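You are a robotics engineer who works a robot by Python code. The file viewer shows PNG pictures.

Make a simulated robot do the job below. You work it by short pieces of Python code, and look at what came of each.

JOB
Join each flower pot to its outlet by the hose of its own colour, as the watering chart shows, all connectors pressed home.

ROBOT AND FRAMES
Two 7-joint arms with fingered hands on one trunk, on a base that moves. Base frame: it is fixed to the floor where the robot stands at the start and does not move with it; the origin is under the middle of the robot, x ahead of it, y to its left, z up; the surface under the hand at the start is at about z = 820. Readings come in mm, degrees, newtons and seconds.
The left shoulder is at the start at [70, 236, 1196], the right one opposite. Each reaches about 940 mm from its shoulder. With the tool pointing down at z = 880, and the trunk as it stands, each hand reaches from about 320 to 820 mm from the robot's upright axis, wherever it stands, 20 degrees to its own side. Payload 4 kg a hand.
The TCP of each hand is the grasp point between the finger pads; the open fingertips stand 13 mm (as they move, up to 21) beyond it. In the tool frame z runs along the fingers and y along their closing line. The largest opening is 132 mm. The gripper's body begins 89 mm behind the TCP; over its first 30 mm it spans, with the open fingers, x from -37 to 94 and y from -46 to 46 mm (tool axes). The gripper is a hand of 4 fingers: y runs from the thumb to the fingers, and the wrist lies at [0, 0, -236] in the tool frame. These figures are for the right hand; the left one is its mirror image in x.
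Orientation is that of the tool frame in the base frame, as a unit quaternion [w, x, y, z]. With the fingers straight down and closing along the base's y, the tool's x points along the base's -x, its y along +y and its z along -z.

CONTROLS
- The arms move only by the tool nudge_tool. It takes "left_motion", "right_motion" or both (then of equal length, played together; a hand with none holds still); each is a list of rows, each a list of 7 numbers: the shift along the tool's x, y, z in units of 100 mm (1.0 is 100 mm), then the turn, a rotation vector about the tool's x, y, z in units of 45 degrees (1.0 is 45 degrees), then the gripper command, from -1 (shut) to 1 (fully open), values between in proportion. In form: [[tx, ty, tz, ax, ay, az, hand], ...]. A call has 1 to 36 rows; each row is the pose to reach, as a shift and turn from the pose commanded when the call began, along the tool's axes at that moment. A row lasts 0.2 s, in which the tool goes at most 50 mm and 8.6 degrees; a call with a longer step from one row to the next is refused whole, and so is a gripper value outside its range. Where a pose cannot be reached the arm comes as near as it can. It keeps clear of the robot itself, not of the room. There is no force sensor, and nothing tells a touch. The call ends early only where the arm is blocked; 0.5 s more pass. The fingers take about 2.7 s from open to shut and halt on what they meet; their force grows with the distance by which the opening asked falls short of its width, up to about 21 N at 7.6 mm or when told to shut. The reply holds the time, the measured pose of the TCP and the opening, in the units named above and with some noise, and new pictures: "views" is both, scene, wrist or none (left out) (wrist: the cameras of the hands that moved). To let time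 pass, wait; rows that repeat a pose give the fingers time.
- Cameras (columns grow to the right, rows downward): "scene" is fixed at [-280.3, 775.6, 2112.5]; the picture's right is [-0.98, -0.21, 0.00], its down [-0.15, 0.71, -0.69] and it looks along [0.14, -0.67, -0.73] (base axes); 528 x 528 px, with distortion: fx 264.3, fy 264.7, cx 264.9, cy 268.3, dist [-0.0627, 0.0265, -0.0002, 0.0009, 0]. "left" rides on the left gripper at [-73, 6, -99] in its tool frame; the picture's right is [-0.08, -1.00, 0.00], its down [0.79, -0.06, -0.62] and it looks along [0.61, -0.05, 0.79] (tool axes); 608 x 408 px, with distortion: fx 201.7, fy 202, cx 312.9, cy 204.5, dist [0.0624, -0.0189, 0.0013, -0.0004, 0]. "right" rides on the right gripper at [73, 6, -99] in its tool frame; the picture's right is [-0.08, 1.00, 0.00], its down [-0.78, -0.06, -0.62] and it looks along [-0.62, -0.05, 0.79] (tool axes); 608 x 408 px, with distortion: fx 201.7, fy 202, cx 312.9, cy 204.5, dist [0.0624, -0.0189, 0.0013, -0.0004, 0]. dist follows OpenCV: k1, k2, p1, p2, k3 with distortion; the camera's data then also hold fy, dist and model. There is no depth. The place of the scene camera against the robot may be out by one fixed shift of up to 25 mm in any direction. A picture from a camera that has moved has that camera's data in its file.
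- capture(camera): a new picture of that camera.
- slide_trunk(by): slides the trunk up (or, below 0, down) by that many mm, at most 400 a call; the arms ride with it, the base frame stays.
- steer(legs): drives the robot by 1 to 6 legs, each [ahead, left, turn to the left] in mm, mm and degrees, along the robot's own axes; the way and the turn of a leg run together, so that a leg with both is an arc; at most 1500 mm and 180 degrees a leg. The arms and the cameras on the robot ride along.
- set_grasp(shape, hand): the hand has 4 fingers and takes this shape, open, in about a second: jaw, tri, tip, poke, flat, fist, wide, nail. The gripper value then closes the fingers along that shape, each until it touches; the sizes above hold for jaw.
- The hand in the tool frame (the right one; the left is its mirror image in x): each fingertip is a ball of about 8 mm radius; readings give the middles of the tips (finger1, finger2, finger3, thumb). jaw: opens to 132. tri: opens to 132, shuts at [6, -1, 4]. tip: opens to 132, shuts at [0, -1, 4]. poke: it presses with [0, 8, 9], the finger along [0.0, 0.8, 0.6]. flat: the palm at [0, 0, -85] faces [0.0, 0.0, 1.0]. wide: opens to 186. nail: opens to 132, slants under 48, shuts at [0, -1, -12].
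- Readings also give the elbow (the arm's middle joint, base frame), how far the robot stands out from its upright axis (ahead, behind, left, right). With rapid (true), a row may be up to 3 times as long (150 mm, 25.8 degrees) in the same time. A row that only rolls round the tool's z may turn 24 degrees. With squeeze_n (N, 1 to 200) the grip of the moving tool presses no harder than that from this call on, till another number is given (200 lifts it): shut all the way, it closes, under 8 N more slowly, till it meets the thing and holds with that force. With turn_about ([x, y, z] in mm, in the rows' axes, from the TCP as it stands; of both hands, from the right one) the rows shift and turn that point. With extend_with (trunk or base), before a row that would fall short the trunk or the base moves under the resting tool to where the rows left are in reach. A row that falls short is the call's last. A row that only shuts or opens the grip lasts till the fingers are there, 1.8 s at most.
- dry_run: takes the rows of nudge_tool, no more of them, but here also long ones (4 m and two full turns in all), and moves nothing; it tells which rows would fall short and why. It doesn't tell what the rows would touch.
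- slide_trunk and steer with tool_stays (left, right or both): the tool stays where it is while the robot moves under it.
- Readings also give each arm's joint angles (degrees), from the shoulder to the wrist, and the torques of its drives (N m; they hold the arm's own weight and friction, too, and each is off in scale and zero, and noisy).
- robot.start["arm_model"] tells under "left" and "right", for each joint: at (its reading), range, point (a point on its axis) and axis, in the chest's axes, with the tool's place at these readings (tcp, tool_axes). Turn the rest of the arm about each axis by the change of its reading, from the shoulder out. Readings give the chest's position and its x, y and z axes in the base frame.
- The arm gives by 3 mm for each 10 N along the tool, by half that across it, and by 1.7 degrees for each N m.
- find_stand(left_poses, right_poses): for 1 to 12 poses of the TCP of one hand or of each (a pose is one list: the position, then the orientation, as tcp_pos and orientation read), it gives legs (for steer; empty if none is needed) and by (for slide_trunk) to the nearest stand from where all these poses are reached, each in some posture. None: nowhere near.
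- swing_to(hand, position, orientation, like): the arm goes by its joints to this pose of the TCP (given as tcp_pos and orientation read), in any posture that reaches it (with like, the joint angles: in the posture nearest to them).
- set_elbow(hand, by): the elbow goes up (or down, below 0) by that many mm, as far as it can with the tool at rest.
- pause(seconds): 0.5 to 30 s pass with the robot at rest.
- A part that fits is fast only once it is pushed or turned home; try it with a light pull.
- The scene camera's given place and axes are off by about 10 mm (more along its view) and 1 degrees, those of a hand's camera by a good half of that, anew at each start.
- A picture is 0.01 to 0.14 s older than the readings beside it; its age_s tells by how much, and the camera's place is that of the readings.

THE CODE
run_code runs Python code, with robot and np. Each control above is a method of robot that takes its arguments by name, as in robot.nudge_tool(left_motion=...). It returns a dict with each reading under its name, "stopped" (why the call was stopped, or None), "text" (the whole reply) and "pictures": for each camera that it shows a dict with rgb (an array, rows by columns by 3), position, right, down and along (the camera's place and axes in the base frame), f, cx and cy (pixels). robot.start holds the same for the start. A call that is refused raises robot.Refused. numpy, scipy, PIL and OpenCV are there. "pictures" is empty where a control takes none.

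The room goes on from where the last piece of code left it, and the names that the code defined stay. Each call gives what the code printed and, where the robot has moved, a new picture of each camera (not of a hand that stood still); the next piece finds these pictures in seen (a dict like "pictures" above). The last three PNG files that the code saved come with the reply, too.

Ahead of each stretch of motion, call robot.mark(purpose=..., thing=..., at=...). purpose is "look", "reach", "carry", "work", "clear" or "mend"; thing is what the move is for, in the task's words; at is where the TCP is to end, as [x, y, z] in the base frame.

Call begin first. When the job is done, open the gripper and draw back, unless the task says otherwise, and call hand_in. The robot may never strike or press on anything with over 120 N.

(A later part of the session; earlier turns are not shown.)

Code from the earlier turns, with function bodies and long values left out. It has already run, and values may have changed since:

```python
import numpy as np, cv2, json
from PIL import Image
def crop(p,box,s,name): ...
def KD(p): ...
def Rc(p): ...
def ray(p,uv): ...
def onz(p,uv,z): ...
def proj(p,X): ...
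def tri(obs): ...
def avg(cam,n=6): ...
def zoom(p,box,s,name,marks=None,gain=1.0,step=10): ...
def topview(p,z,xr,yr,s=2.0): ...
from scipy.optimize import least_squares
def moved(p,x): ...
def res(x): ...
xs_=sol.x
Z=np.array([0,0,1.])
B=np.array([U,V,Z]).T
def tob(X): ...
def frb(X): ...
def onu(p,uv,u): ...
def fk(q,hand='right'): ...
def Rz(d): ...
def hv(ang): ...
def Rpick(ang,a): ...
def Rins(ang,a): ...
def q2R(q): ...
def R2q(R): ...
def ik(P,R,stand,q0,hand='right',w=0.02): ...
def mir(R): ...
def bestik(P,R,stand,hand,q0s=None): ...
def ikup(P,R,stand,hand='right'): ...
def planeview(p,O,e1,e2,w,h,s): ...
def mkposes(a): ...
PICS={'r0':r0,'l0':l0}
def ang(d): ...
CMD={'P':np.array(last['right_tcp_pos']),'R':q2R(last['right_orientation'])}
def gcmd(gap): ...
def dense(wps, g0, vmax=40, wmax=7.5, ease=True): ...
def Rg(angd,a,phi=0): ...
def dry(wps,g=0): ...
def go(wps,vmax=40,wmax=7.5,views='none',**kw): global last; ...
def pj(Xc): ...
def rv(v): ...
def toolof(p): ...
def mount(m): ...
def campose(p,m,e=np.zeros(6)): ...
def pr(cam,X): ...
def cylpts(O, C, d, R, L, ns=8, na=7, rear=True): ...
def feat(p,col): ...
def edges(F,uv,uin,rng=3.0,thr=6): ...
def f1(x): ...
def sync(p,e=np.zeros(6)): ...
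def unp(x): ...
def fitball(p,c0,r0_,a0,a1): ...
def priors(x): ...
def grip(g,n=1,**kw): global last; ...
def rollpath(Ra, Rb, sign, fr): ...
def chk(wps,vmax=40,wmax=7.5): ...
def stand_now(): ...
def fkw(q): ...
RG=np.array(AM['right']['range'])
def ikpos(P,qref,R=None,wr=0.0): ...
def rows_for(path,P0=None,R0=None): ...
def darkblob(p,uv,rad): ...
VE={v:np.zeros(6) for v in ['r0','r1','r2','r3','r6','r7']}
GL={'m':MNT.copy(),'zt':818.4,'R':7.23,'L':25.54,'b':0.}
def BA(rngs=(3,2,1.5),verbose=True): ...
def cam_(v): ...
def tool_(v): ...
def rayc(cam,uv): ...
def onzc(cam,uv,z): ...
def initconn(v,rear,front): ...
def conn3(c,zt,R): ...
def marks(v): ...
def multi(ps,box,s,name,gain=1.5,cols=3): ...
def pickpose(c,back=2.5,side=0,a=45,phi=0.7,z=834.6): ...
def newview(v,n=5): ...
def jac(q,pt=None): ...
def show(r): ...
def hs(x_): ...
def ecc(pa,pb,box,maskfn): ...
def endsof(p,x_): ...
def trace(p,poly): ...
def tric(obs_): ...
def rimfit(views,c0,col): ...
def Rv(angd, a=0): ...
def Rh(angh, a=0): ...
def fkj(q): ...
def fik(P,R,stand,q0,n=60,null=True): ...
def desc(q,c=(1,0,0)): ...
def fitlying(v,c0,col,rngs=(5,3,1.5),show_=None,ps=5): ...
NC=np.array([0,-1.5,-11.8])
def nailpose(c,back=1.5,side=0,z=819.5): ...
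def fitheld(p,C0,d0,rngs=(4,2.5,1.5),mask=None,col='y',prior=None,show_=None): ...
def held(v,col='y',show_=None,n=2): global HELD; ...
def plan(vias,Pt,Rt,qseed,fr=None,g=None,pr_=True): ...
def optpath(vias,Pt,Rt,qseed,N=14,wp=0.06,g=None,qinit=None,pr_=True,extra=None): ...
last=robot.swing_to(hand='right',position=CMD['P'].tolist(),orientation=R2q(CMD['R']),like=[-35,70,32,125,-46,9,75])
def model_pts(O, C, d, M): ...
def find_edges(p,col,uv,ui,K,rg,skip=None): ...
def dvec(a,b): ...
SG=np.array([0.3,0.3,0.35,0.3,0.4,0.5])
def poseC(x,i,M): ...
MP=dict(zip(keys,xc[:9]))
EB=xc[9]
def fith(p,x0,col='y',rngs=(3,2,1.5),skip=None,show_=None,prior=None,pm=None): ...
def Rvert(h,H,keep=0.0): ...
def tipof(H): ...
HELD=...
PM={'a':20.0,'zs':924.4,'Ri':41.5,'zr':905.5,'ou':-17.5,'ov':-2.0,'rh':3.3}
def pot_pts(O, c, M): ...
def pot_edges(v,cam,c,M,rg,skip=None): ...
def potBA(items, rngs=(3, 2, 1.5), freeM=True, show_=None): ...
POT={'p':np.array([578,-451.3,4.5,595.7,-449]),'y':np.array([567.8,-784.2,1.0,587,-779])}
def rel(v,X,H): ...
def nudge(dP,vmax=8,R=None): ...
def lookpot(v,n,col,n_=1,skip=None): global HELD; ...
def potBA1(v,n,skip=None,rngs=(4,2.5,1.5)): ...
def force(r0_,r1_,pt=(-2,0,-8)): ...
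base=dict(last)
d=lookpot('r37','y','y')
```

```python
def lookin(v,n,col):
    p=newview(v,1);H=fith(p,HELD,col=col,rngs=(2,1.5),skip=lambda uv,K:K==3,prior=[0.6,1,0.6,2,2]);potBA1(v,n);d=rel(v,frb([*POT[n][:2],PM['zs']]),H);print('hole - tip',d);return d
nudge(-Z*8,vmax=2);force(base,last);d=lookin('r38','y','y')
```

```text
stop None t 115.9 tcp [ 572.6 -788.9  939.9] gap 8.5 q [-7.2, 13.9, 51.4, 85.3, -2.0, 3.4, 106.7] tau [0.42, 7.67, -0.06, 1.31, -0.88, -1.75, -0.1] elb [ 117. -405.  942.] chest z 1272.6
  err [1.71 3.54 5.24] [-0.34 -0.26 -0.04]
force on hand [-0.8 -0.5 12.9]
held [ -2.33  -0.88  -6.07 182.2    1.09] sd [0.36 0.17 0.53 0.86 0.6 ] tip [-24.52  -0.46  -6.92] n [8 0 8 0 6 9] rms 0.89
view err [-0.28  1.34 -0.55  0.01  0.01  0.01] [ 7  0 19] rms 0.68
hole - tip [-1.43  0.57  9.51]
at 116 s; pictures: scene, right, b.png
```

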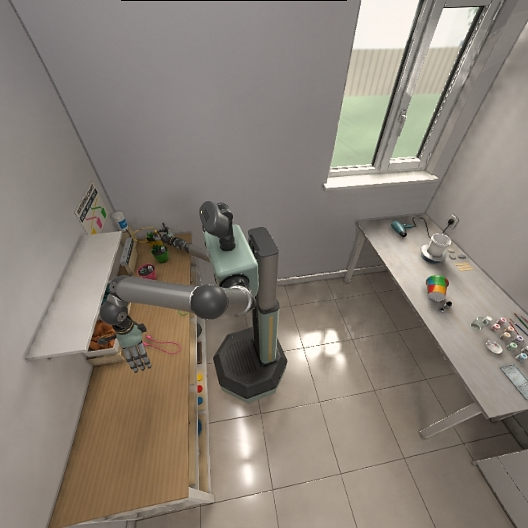

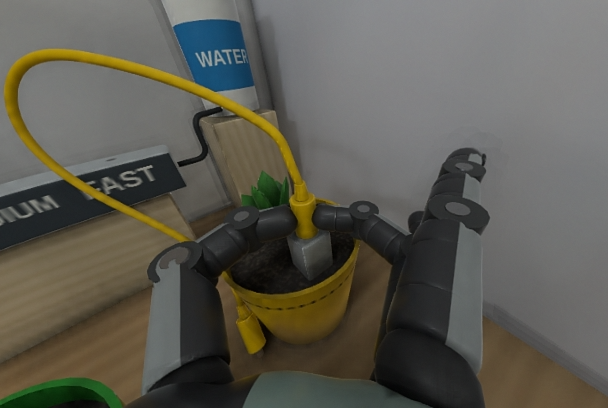

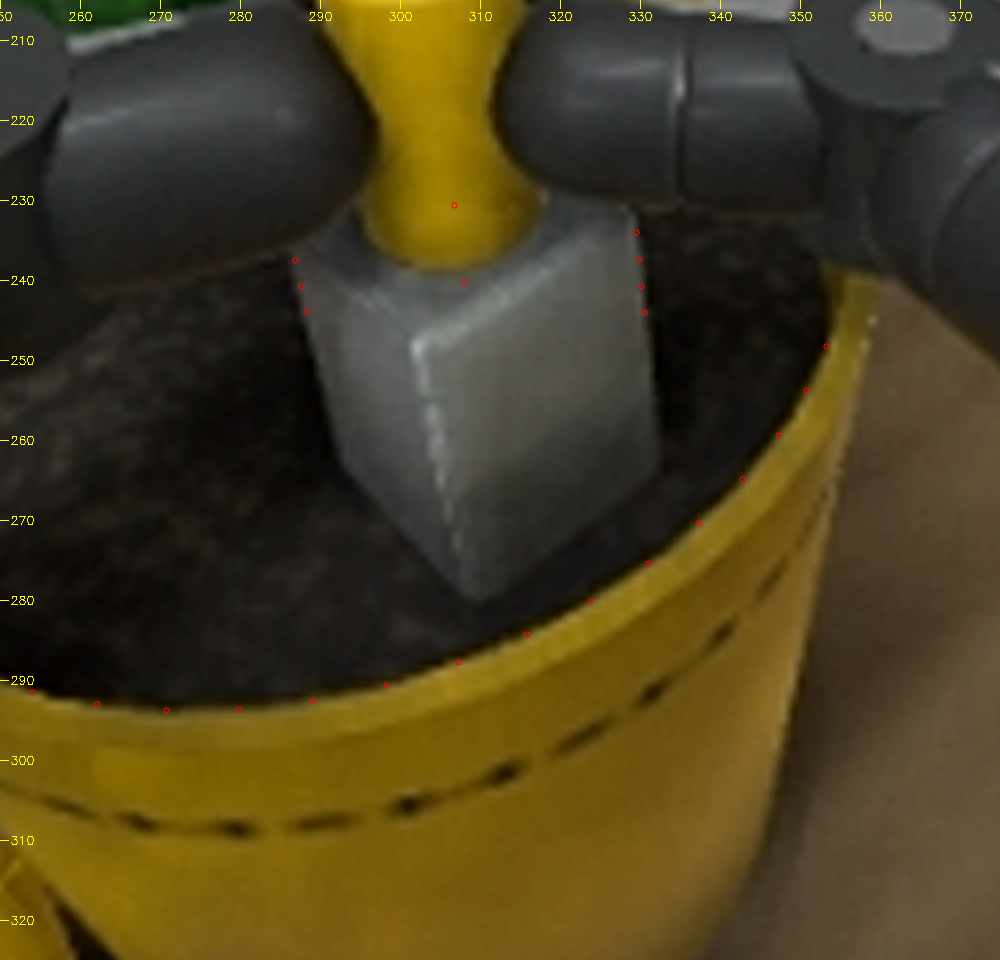

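```python
nudge(-Z*3,vmax=2);force(base,last);d=lookin('r39','y','y')
nudge(Z*16,vmax=4);force(base,last);d=lookin('r40','y','y')
multi([PICS['r38'],PICS['r39'],PICS['r40']],(275,180,345,300),6,'a.png',gain=1.4)
```

```text
stop None t 116.5 tcp [ 573.  -789.   939.5] gap 8.5 q [-7.1, 14.0, 51.3, 85.1, -2.0, 3.6, 106.6] tau [-0.07, 5.71, -0.6, -0.33, -1.09, -2.45, -0.15] elb [ 118. -409.  942.] chest z 1272.6
  err [2.12 3.47 7.84] [-0.41 -0.22 -0.12]
t: 116.5
left_tcp_pos: [267.4, 445.5, 1241.0]
left_orientation: [0.0, -0.287, 0.958, -0.001]
left_finger_gap: 131.8
left_shape: jaw
left_fingertips: [[-23.4, 73.8, 5.3], [0.1, 73.6, 4.9], [22.9, 73.5, 4.8], [0.0, -76.7, 4.1]]
left_joint angles: [-18.7, 146.1, 34.9, 104.1, -76.0, 50.6, -131.9]
left_joint torques: [11.67, 7.16, 5.55, -3.68, 0.17, 0.18, -0.05]
left_elbow: [-30.4, 382.7, 1548.1]
right_tcp_pos: [839.2, -496.6, 939.5]
right_orientation: [0.081, 0.672, -0.1, 0.73]
right_finger_gap: 8.5
right_shape: nail
right_fingertips: [[22.9, 86.3, -0.5], [0.2, 11.2, -11.8], [-23.0, 77.5, 3.7], [0
force on hand [-1.3 -0.1 15.9]
held [ -1.78  -0.56  -7.17 185.03   2.26] sd [0.45 0.13 0.48 0.6  0.44] tip [-23.89   0.32  -9.11] n [11  6  8  0  6  9] rms 1.02
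view err [-0.55  1.51 -0.59 -0.    0.01  0.  ] [ 7  0 21] rms 0.64
hole - tip [ 0.32 -0.03  9.59]
stop None t 117.8 tcp [ 572.3 -792.3  941. ] gap 8.5 q [-7.5, 13.8, 51.9, 86.8, -2.5, 1.7, 107.2] tau [6.47, 18.01, 4.14, 12.53, 0.81, 2.3, -0.08] elb [ 116. -407.  940.] chest z 1272.0
  err [ 1.45  0.17 -6.66] [ 0.36 -0.02  0.14]
force on hand [ 0.6 -0.3 -6.2]
held [ -3.22  -0.89  -6.26 181.85   0.85] sd [0.35 0.18 0.53 0.9  0.66] tip [-25.42  -0.56  -6.98] n [7 0 8 0 6 9] rms 0.93
view err [-1.43 -0.41  1.    0.01  0.01  0.  ] [2 0 5] rms 0.73
hole - tip [-1.52  3.95  5.76]
at 118 s; pictures: scene, right, b.png, a.png
```

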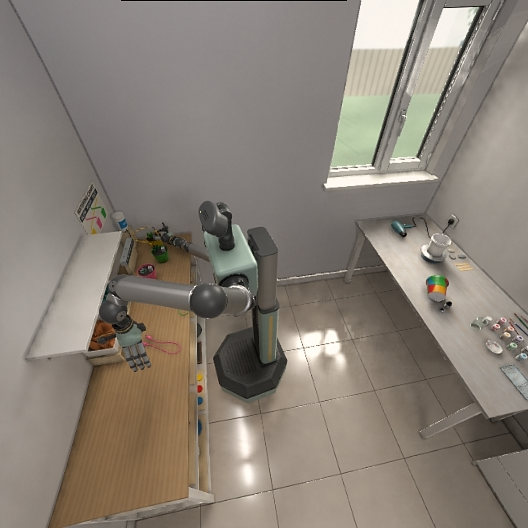

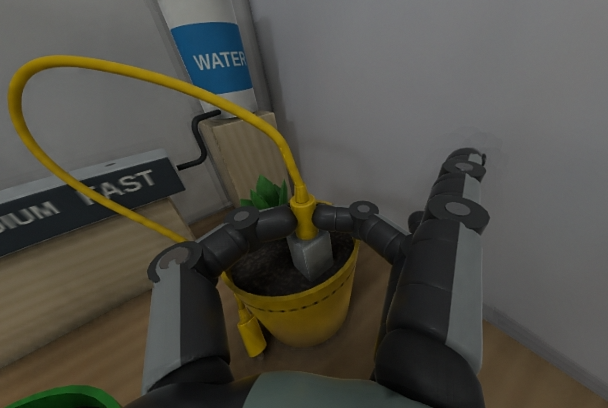

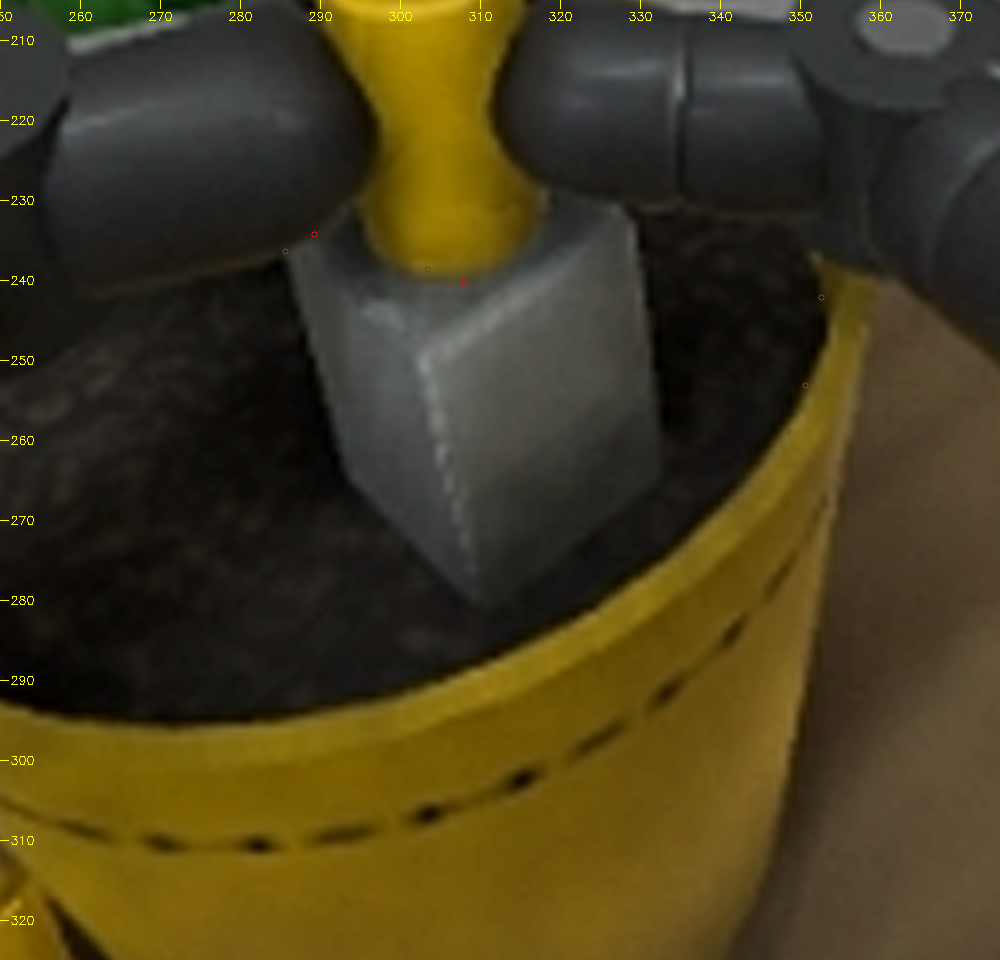

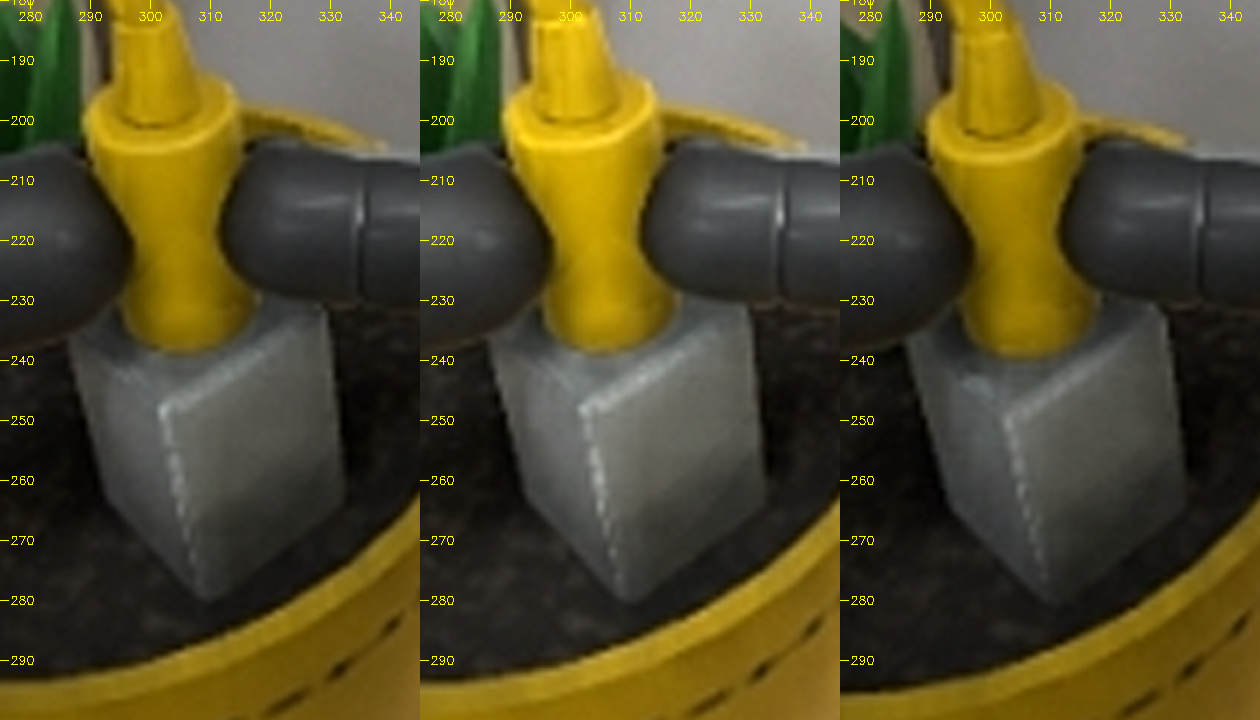

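```python
VE['r40']=VE['r39'].copy()
r40=PICS['r40'];s40=moved(avg('scene',3),xs_)
zoom(s40,(130,210,190,270),15,'a.png',gain=1.3);zoom(r40,(215,275,295,375),10,'b.png',gain=1.8)
def fitw(v,C0,d0,col,rngs=(4,2.5,1.5),show_=None,skip=None,prior=30):
    # free connector in world axes: centre, azimuth, elevation
    cam=cam_(v);p=PICS[v]
    def un(x): return frb(x[:3]),hv(x[3])*np.cos(np.radians(x[4]))+Z*np.sin(np.radians(x[4]))
    x=np.r_[C0,d0].astype(float);x0=x.copy()
    for rg in rngs:
        P,I,K=model_pts(cam[0],*un(x),MP);e,n,ok=find_edges(p,col,pr(cam,P),pr(cam,I),K,rg,skip)
        s=least_squares(lambda x:np.r_[((((pr(cam,model_pts(cam[0],*un(x),MP)[0])-e)*n).sum(1)+EB)/SG[K])[ok],(x-x0)/prior],x,loss='soft_l1');x=s.x
    print('free',x,'sd',np.sqrt(np.diag(np.linalg.inv(s.jac.T@s.jac))),np.bincount(K[ok],minlength=6),'rms %.2f'%np.std(s.fun))
    if show_:
        c=pr(cam,un(x)[0])[0].astype(int);zoom(p,(c[0]-45,c[1]-45,c[0]+45,c[1]+45),10,show_,marks=pr(cam,model_pts(cam[0],*un(x),MP)[0])[ok],gain=1.6)
    return x
o,d=rayc(cam_('r40'),(252,336));print([tob(o+d*t).round() for t in (170,190,210,230)])
```

```text
[array([ 569., -729.,  869.]), array([ 579., -728.,  852.]), array([ 589., -727.,  835.]), array([ 599., -726.,  818.])]
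at 118 s; pictures: a.png, b.png
```

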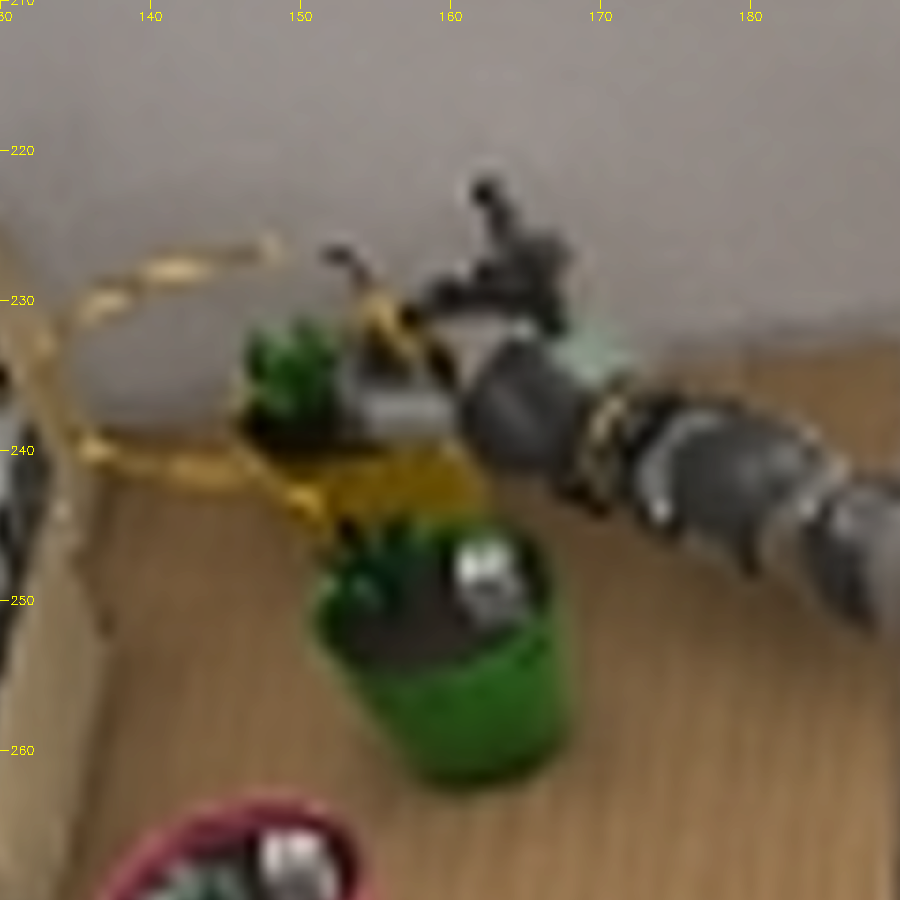

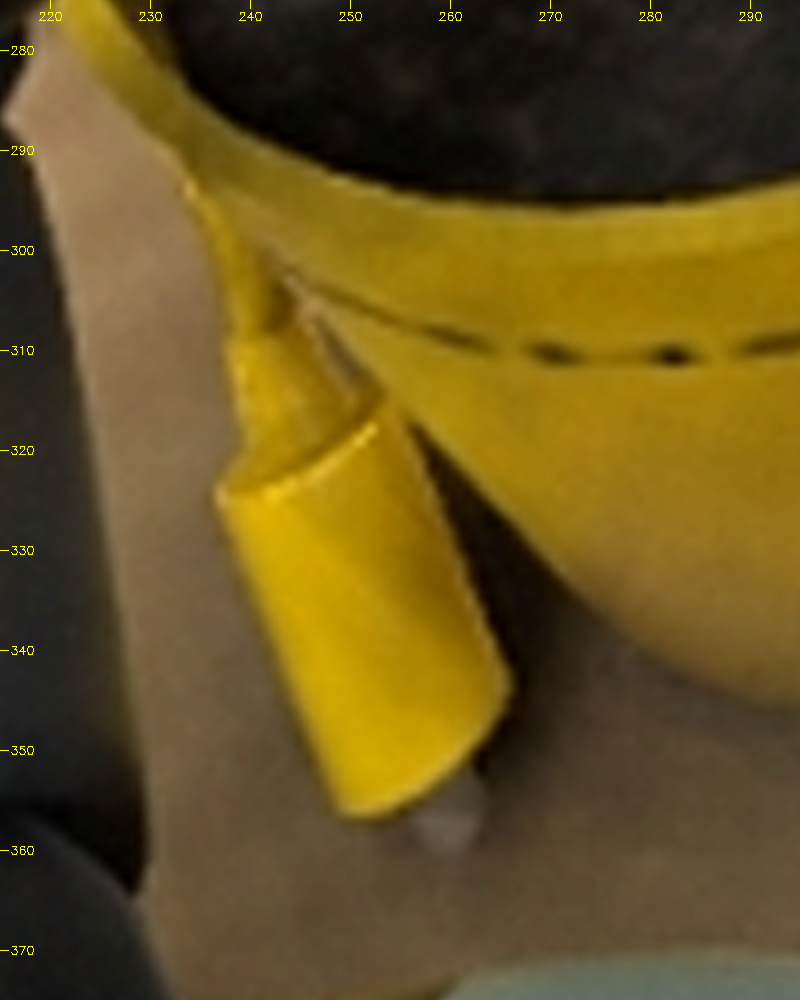

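```python
import inspect
ps=avg('scene',4); pr_=avg('right',2)
zoom(ps,(250,60,450,260),5,'a.png',gain=1.3)
zoom(pr_,(0,0,608,408),2,'b.png',gain=1.3)
print(last.keys()); print(last['text'])
```

```text
dict_keys(['stopped', 'text', 't', 'left_tcp_pos', 'left_orientation', 'left_finger_gap', 'left_shape', 'left_fingertips', 'left_joint angles', 'left_joint torques', 'left_elbow', 'right_tcp_pos', 'right_orientation', 'right_finger_gap', 'right_shape', 'right_fingertips', 'right_joint angles', 'right_joint torques', 'right_elbow', "right joints allow a turn about the tool's z of", 'trunk travel left (down, up)', 'robot x, y, heading', 'stands out', 'chest position', 'chest axes', 'pictures'])
t: 117.8
left_tcp_pos: [271.1, 442.9, 1242.3]
left_orientation: [-0.001, -0.287, 0.958, 0.001]
left_finger_gap: 131.8
left_shape: jaw
left_fingertips: [[-23.4, 73.8, 5.3], [0.1, 73.6, 4.9], [22.9, 73.5, 4.8], [0.0, -76.7, 4.1]]
left_joint angles: [-18.5, 146.1, 34.9, 104.3, -76.1, 50.6, -131.9]
left_joint torques: [12.65, 5.96, 5.54, -3.45, 0.12, 0.06, 0.05]
left_elbow: [-30.7, 384.3, 1548.8]
right_tcp_pos: [839.9, -499.9, 941.0]
right_orientation: [0.076, 0.675, -0.102, 0.726]
right_finger_gap: 8.5
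right_shape: nail
right_fingertips: [[22.9, 86.3, -0.5], [0.2, 11.2, -11.8], [-23.0, 77.5, 3.7], [0.4, -14.2, -13.8]]
right_joint angles: [-7.5, 13.8, 51.9, 86.8, -2.5, 1.7, 107.2]
right_joint torques: [6.47, 18.01, 4.14, 12.53, 0.81, 2.3, -0.08]
right_elbow: [267.8, -327.1, 940.3]
right joints allow a turn about the tool's z of: [140.0, -350.0]
trunk travel left (down, up): [-752.0, 188.0]
robot x, y, heading: [38.0, -66.3, 33.4]
stands out: [573.0, 288.0, 495.0, 868.0]
chest position: [44.4, -66.0, 1272.0]
chest axes: [[0.8349, 0.5504, -0.0027], [-0.5504, 0.8349, 0.0016], [0.0032, 0.0001, 1.0]]
at 118 s; pictures: a.png, b.png
```

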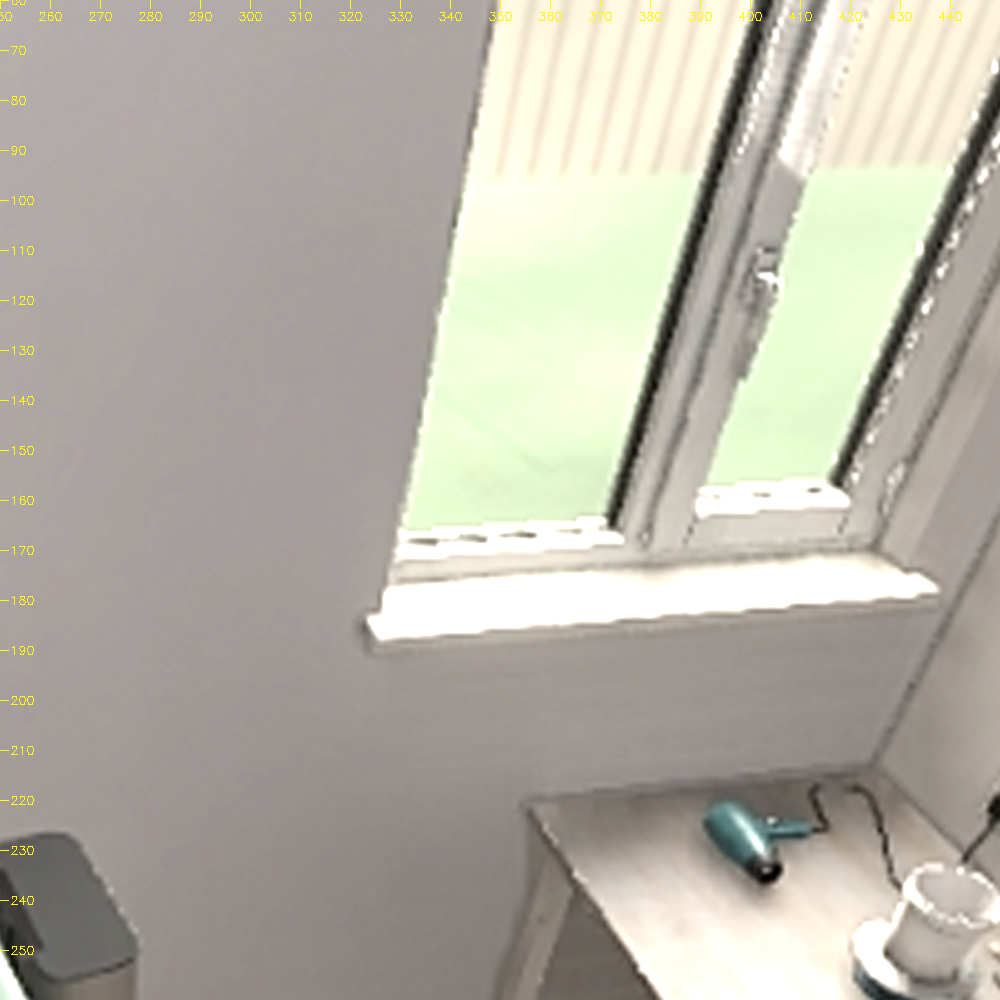

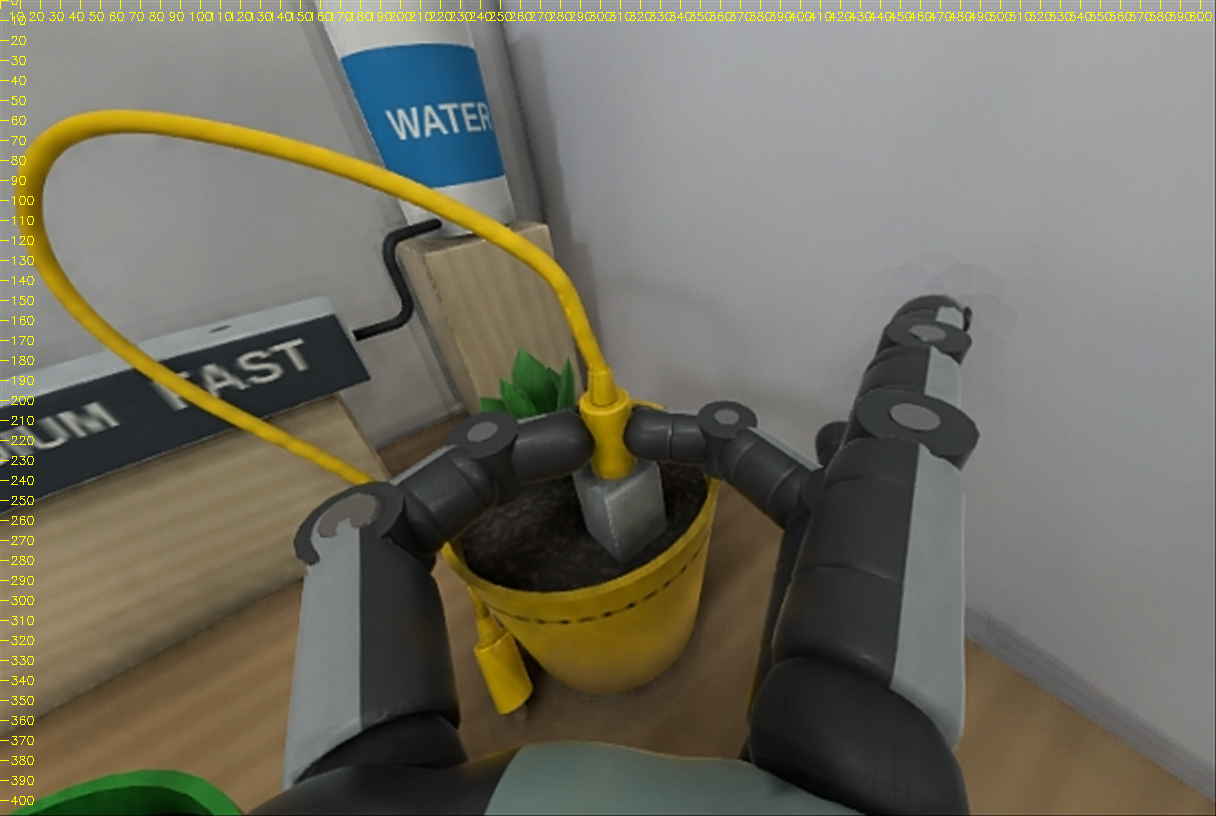

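```python
print(MP,PM,POT,GL,NC)
print(RG)
zoom(ps,(0,0,528,528),2,'a.png',gain=1.1,step=50)
zoom(ps,(60,170,240,350),6,'b.png',gain=1.3)
```

```text
{'R': np.float64(7.120687363546445), 'L': np.float64(25.78055383877403), 'bv': np.float64(0.661005158851536), 'ps': np.float64(19.685884100571467), 'pr': np.float64(2.5256032490677476), 'rs': np.float64(21.992466929542033), 'r0': np.float64(4.234001176005685), 'r1': np.float64(2.8231804450727185), 'hl': np.float64(0.1366487727513436)} {'a': np.float64(20.91785530460921), 'zs': np.float64(924.1301017482454), 'Ri': np.float64(51.617584099032484), 'zr': np.float64(904.4842435735155), 'ou': np.float64(-17.5), 'ov': np.float64(-2.0), 'rh': np.float64(3.2843178232262575)} {'p': array([ 578.31, -451.7 ,    4.23,  605.9 , -449.55]), 'y': array([ 567.11, -782.93,    1.19,  594.67, -782.32])} {'m': array([ 6.37,  6.17, -0.95,  0.67, -0.31,  0.04]), 'zt': np.float64(820.1012180783348), 'R': np.float64(7.240394112431777), 'L': np.float64(25.541432733488207), 'b': np.float64(-0.09490033569350893)} [  0.   -1.5 -11.8]
[[ -66.  170.]
 [ -23.  147.]
 [-147.  147.]
 [   2.  144.]
 [ -84.   84.]
 [-115.  115.]
 [-172.  172.]]
at 118 s; pictures: a.png, b.png
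```

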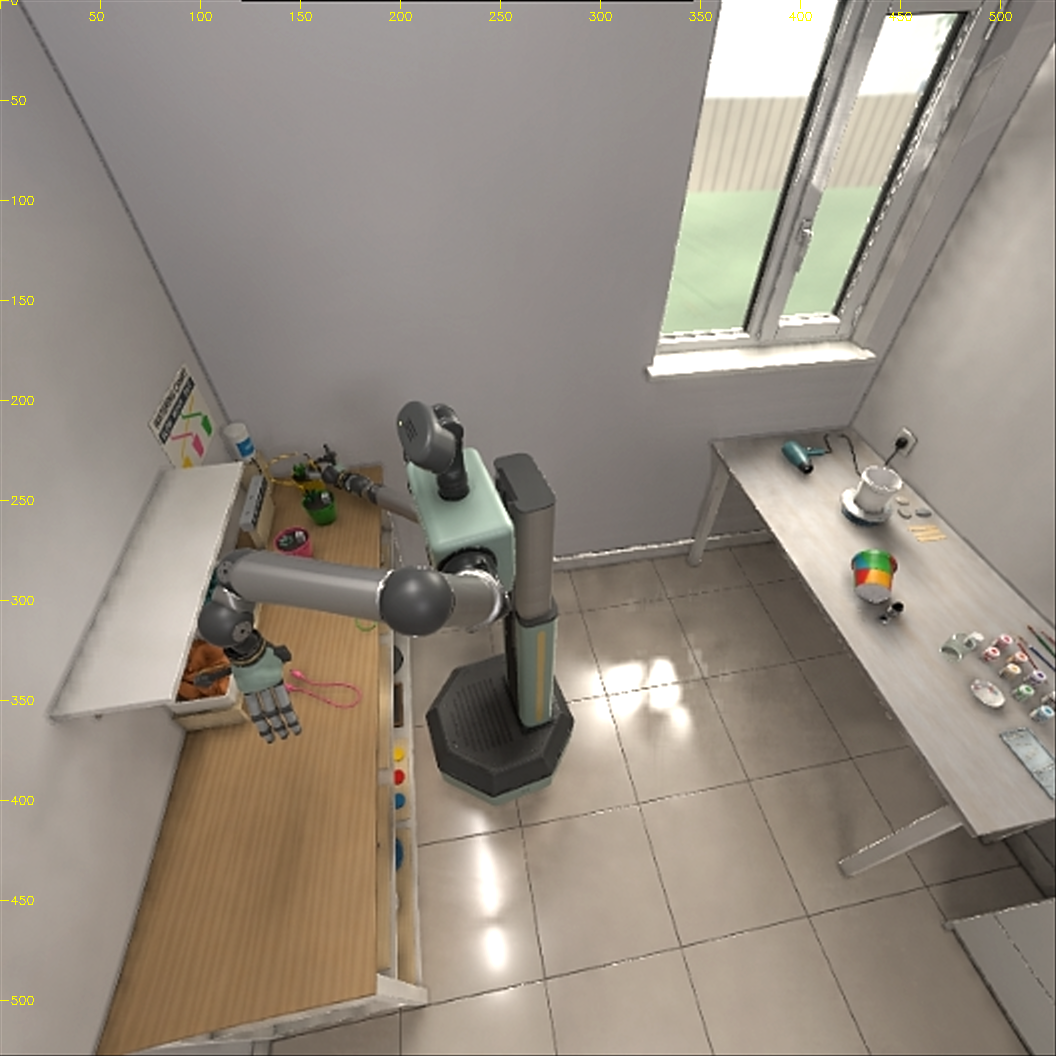

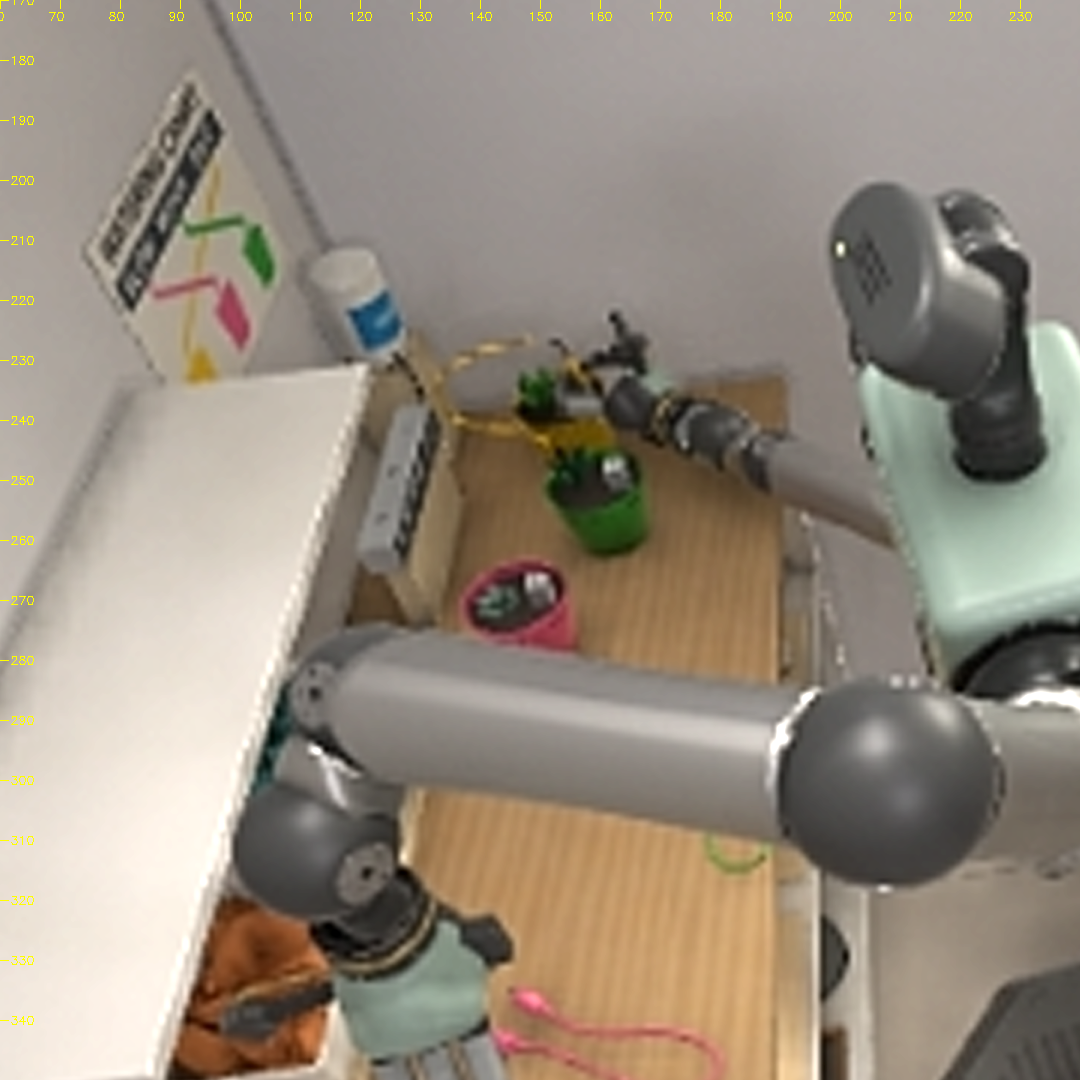

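```python
p=newview('r41',4)
zoom(p,(205,270,305,370),10,'a.png',gain=1.8)
c=cam_('r41');print(tob(c[0]))
for uv in [(260,356),(258,353),(244,320),(241,305),(235,290)]:
    o,d=rayc(c,uv);print(uv,[tob(o+d*(z-o[2])/d[2]).round() for z in (822,835,850,865)])
```

```text
[ 480.7  -739.27 1015.3 ]
(260, 356) [array([ 579., -728.,  822.]), array([ 572., -728.,  835.]), array([ 564., -729.,  850.]), array([ 557., -730.,  865.])]
(258, 353) [array([ 582., -727.,  822.]), array([ 575., -728.,  835.]), array([ 567., -729.,  850.]), array([ 559., -730.,  865.])]
(244, 320) [array([ 616., -728.,  822.]), array([ 607., -728.,  835.]), array([ 596., -729.,  850.]), array([ 586., -730.,  865.])]
(241, 305) [array([ 633., -730.,  822.]), array([ 622., -731.,  835.]), array([ 611., -732.,  850.]), array([ 599., -732.,  865.])]
(235, 290) [array([ 654., -731.,  822.]), array([ 642., -732.,  835.]), array([ 629., -732.,  850.]), array([ 615., -733.,  865.])]
at 118 s; pictures: a.png
```

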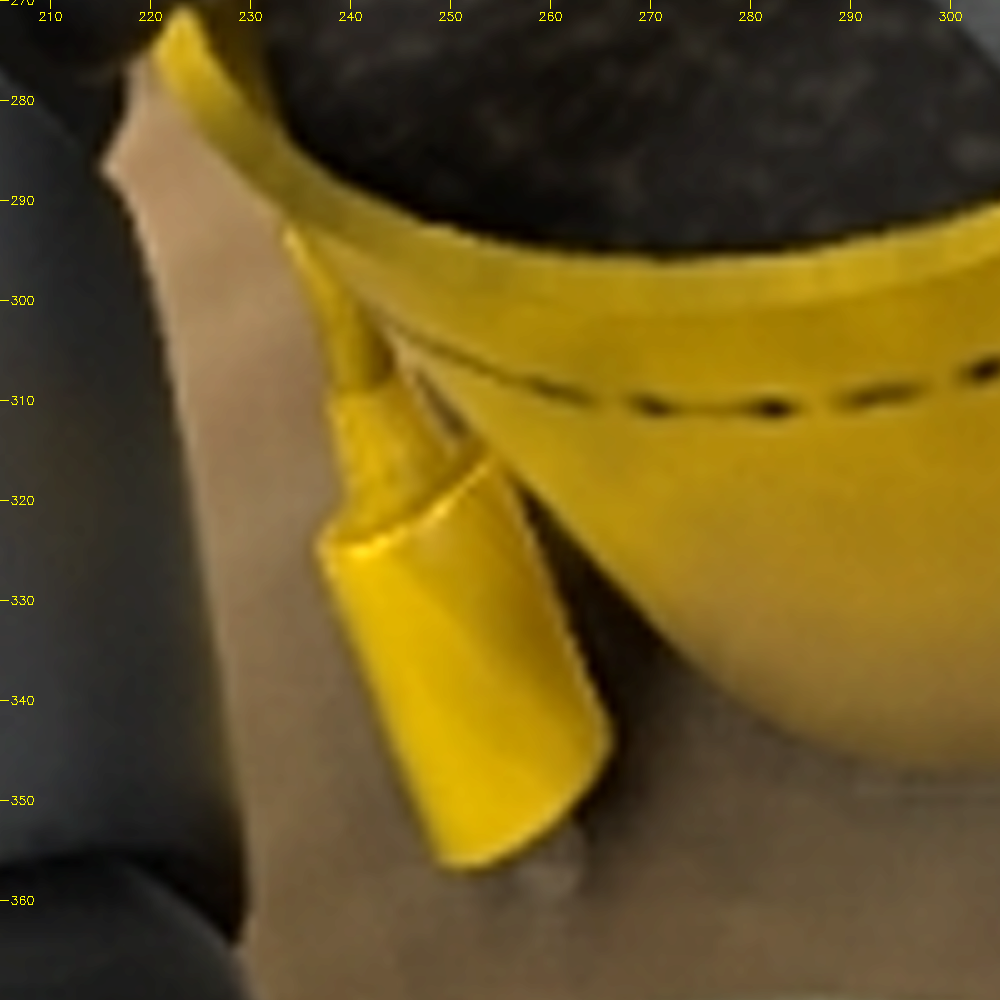

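```python
c=cam_('r41')
best=[]
for D in (165,180,195,210):
  for el in (-10,-30,-50):
    o,d=rayc(c,(251.5,335));C0=tob(o+d*D)
    try: x=fitw('r41',C0,(178,el),'y',rngs=(5,3,2,1.5))
    except Exception as e: print(e)
x=fitw('r41',x[:3],x[3:],'y',rngs=(2,1.5),show_='a.png')
```

```text
free [ 576.57 -729.82  854.52  174.3   -21.07] sd [0.46 0.08 0.82 0.63 4.07] [16  0  3  3  4  6] rms 1.36
free [ 585.71 -729.66  842.42  176.25  -24.75] sd [0.76 0.1  1.15 0.41 2.08] [25 12  4  0  4  9] rms 1.05
free [ 580.56 -729.61  844.92  175.24  -25.94] sd [0.59 0.08 1.23 0.65 3.58] [23  0  1  4  5  9] rms 1.25
free [ 585.58 -729.71  842.73  176.29  -24.67] sd [0.75 0.09 1.14 0.4  2.13] [25 12  4  0  4  9] rms 1.08
free [ 585.36 -729.77  843.02  176.76  -24.67] sd [0.75 0.1  1.14 0.42 2.08] [26 11  4  0  4  8] rms 1.07
free [ 585.93 -729.87  844.16  170.99  -57.29] sd [0.62 0.08 1.13 0.63 0.88] [26 13  4  6  4  9] rms 0.97
free [ 585.67 -729.77  842.9   176.67  -22.42] sd [0.76 0.1  1.14 0.39 2.3 ] [26 12  4  0  4  6] rms 1.09
free [ 585.99 -729.85  844.01  171.04  -57.15] sd [0.62 0.08 1.14 0.63 0.89] [26 13  4  6  4  9] rms 0.98
free [ 585.97 -729.86  844.08  171.02  -57.24] sd [0.62 0.08 1.14 0.64 0.9 ] [26 13  4  6  4  9] rms 0.97
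free [ 587.34 -729.5   840.21  180.     10.18] sd [0.85 0.12 1.53 0.44 1.04] [27 13  1  6  1  5] rms 1.30
free [ 586.07 -729.85  843.87  171.11  -57.09] sd [0.62 0.08 1.13 0.63 0.89] [26 13  4  6  4  9] rms 0.98
free [ 585.94 -729.87  844.13  171.01  -57.23] sd [0.62 0.08 1.14 0.64 0.89] [26 13  4  6  4  9] rms 0.98
free [ 585.96 -729.86  844.11  171.    -57.22] sd [0.63 0.08 1.15 0.64 0.88] [26 13  4  6  4  9] rms 0.98
at 118 s; pictures: a.png
```

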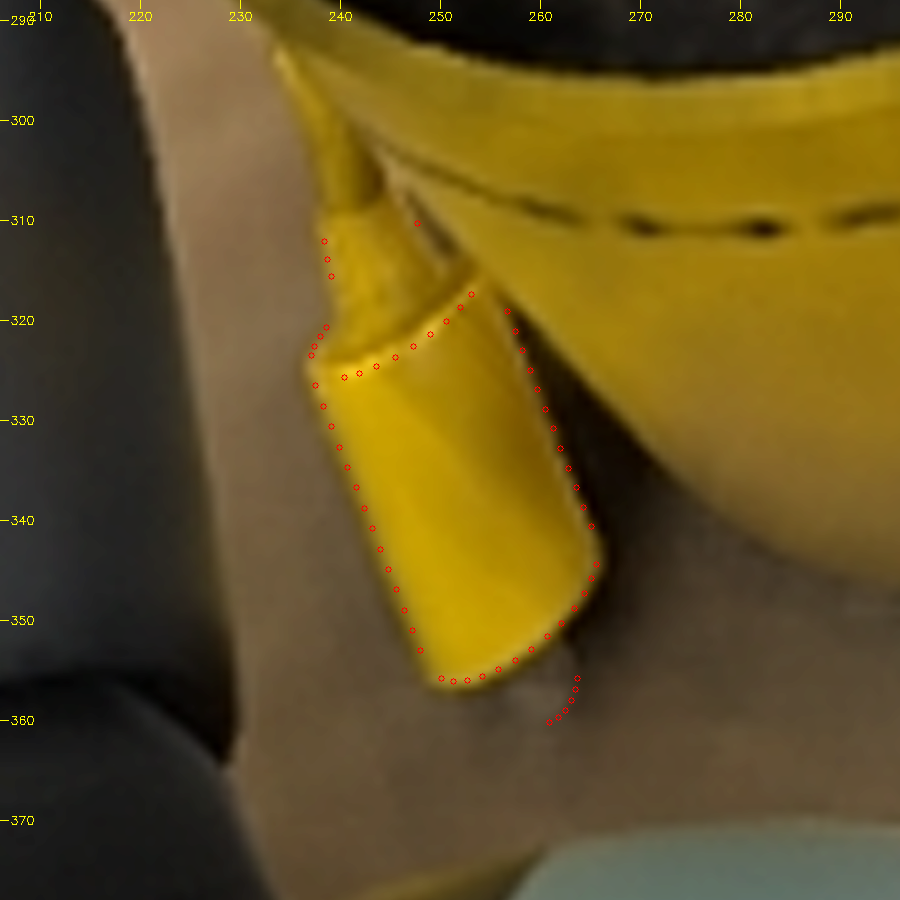

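```python
import time
for k,p in PICS.items():
    try:
        P,R=toolof(p);print(k,tob(P).round(),'z',tob(R[:,2]).round(2),'x',tob(R[:,0]).round(2))
    except Exception as e: print(k,e)
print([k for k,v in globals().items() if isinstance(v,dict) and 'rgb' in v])
print(robot.start.keys())
```

```text
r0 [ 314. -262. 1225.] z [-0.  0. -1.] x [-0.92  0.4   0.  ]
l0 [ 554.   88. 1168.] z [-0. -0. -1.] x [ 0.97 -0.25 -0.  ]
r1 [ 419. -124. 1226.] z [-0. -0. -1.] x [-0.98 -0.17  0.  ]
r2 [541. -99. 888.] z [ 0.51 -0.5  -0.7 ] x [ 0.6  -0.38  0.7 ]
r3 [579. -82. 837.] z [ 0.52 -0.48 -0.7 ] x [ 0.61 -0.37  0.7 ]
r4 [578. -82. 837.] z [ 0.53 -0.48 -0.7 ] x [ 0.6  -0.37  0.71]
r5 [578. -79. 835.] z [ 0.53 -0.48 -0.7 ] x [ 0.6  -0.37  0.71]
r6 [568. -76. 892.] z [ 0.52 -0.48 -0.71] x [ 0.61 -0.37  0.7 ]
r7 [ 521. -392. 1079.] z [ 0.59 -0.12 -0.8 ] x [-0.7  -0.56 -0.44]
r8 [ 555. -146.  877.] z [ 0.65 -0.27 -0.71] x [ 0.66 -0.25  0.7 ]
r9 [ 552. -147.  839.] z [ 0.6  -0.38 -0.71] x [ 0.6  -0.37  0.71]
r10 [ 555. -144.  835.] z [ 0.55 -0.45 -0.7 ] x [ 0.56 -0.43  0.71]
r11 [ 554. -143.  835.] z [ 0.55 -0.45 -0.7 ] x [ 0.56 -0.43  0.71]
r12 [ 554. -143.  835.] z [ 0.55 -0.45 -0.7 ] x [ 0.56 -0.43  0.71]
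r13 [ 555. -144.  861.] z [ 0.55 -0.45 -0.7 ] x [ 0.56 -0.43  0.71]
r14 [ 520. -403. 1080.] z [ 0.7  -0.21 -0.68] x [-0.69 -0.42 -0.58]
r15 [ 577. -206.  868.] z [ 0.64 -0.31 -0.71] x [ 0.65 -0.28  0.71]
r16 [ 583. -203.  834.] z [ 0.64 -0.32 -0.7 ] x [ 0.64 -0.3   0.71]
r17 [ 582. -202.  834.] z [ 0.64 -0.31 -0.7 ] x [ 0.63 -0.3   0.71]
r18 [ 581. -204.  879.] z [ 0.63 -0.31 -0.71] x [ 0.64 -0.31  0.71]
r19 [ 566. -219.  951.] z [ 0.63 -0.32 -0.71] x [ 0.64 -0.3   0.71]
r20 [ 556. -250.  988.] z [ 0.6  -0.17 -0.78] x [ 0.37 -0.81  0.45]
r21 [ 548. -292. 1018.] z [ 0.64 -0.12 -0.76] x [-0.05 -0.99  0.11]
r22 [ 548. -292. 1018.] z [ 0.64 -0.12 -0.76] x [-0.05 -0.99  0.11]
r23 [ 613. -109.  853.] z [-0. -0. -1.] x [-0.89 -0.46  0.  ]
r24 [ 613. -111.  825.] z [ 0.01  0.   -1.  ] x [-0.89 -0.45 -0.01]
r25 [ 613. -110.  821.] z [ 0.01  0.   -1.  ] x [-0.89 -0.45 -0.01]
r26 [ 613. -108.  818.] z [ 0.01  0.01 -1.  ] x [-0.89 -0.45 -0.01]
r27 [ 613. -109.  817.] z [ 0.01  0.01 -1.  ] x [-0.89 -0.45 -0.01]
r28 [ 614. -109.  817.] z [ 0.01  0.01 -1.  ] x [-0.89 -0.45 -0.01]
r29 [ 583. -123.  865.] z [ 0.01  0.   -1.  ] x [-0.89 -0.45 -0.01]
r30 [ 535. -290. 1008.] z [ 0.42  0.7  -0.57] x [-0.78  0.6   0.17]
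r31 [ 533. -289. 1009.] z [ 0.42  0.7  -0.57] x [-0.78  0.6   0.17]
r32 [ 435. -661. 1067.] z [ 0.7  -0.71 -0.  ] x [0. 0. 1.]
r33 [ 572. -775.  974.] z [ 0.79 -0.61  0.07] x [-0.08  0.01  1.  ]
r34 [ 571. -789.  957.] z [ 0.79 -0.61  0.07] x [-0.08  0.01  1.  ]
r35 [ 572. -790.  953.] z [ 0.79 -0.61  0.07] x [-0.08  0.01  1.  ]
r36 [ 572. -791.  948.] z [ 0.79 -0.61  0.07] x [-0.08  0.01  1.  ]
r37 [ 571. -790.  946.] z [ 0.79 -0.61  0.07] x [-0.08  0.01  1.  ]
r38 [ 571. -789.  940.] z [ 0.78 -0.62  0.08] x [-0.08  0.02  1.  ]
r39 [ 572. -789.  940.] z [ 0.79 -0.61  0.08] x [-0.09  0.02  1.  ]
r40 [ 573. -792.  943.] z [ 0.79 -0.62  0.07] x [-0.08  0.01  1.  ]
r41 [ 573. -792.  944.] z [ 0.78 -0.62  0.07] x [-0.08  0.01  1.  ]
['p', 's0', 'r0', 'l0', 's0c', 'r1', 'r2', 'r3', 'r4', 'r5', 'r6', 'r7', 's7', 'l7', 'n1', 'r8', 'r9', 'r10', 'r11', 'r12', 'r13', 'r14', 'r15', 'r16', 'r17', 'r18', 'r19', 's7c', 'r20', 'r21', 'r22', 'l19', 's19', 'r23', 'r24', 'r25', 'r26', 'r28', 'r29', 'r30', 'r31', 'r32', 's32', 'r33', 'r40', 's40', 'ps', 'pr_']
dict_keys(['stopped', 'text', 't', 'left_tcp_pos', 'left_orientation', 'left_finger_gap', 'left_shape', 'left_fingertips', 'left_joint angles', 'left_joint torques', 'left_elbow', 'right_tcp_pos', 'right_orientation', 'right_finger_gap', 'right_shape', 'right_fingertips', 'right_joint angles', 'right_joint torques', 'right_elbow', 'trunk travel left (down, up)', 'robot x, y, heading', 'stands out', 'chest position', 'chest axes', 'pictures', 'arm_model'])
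at 118 s; pictures: none, as the robot has not moved
```

```python
Image.fromarray(np.vstack([np.hstack([PICS['r1']['rgb'],PICS['r29']['rgb']]),np.hstack([PICS['r30']['rgb'],PICS['r32']['rgb']]),np.hstack([PICS['r33']['rgb'],PICS['r36']['rgb']])])).save('a.png')
# top view of the first layout
def topview(cam,p,u0,u1,v0,v1,z=822.5,s=2):
    uu,vv=np.mgrid[u1:u0:-1/s,v1:v0:-1/s];X=np.stack([uu,vv,uu*0+z],-1).reshape(-1,3)@B.T
    uv=pr(cam,X).reshape(*uu.shape,2).astype(np.float32);im=cv2.remap(p['rgb'],uv[...,0],uv[...,1],cv2.INTER_CUBIC).copy()
    for u in range(int(np.ceil(u0/50))*50,u1,50): y=int((u1-u)*s);cv2.line(im,(0,y),(10,y),(255,255,0));cv2.putText(im,str(u),(12,y+4),0,0.4,(255,255,0))
    for v in range(int(np.ceil(v0/50))*50,v1,50): x=int((v1-v)*s);cv2.line(im,(x,0),(x,10),(255,255,0));cv2.putText(im,str(v),(x-14,22),0,0.4,(255,255,0))
    return im
Image.fromarray(topview(campose(PICS['r1'],GL['m'],np.zeros(6)),PICS['r1'],330,680,-380,180)).save('b.png')
```

```text
at 118 s; pictures: a.png, b.png
```

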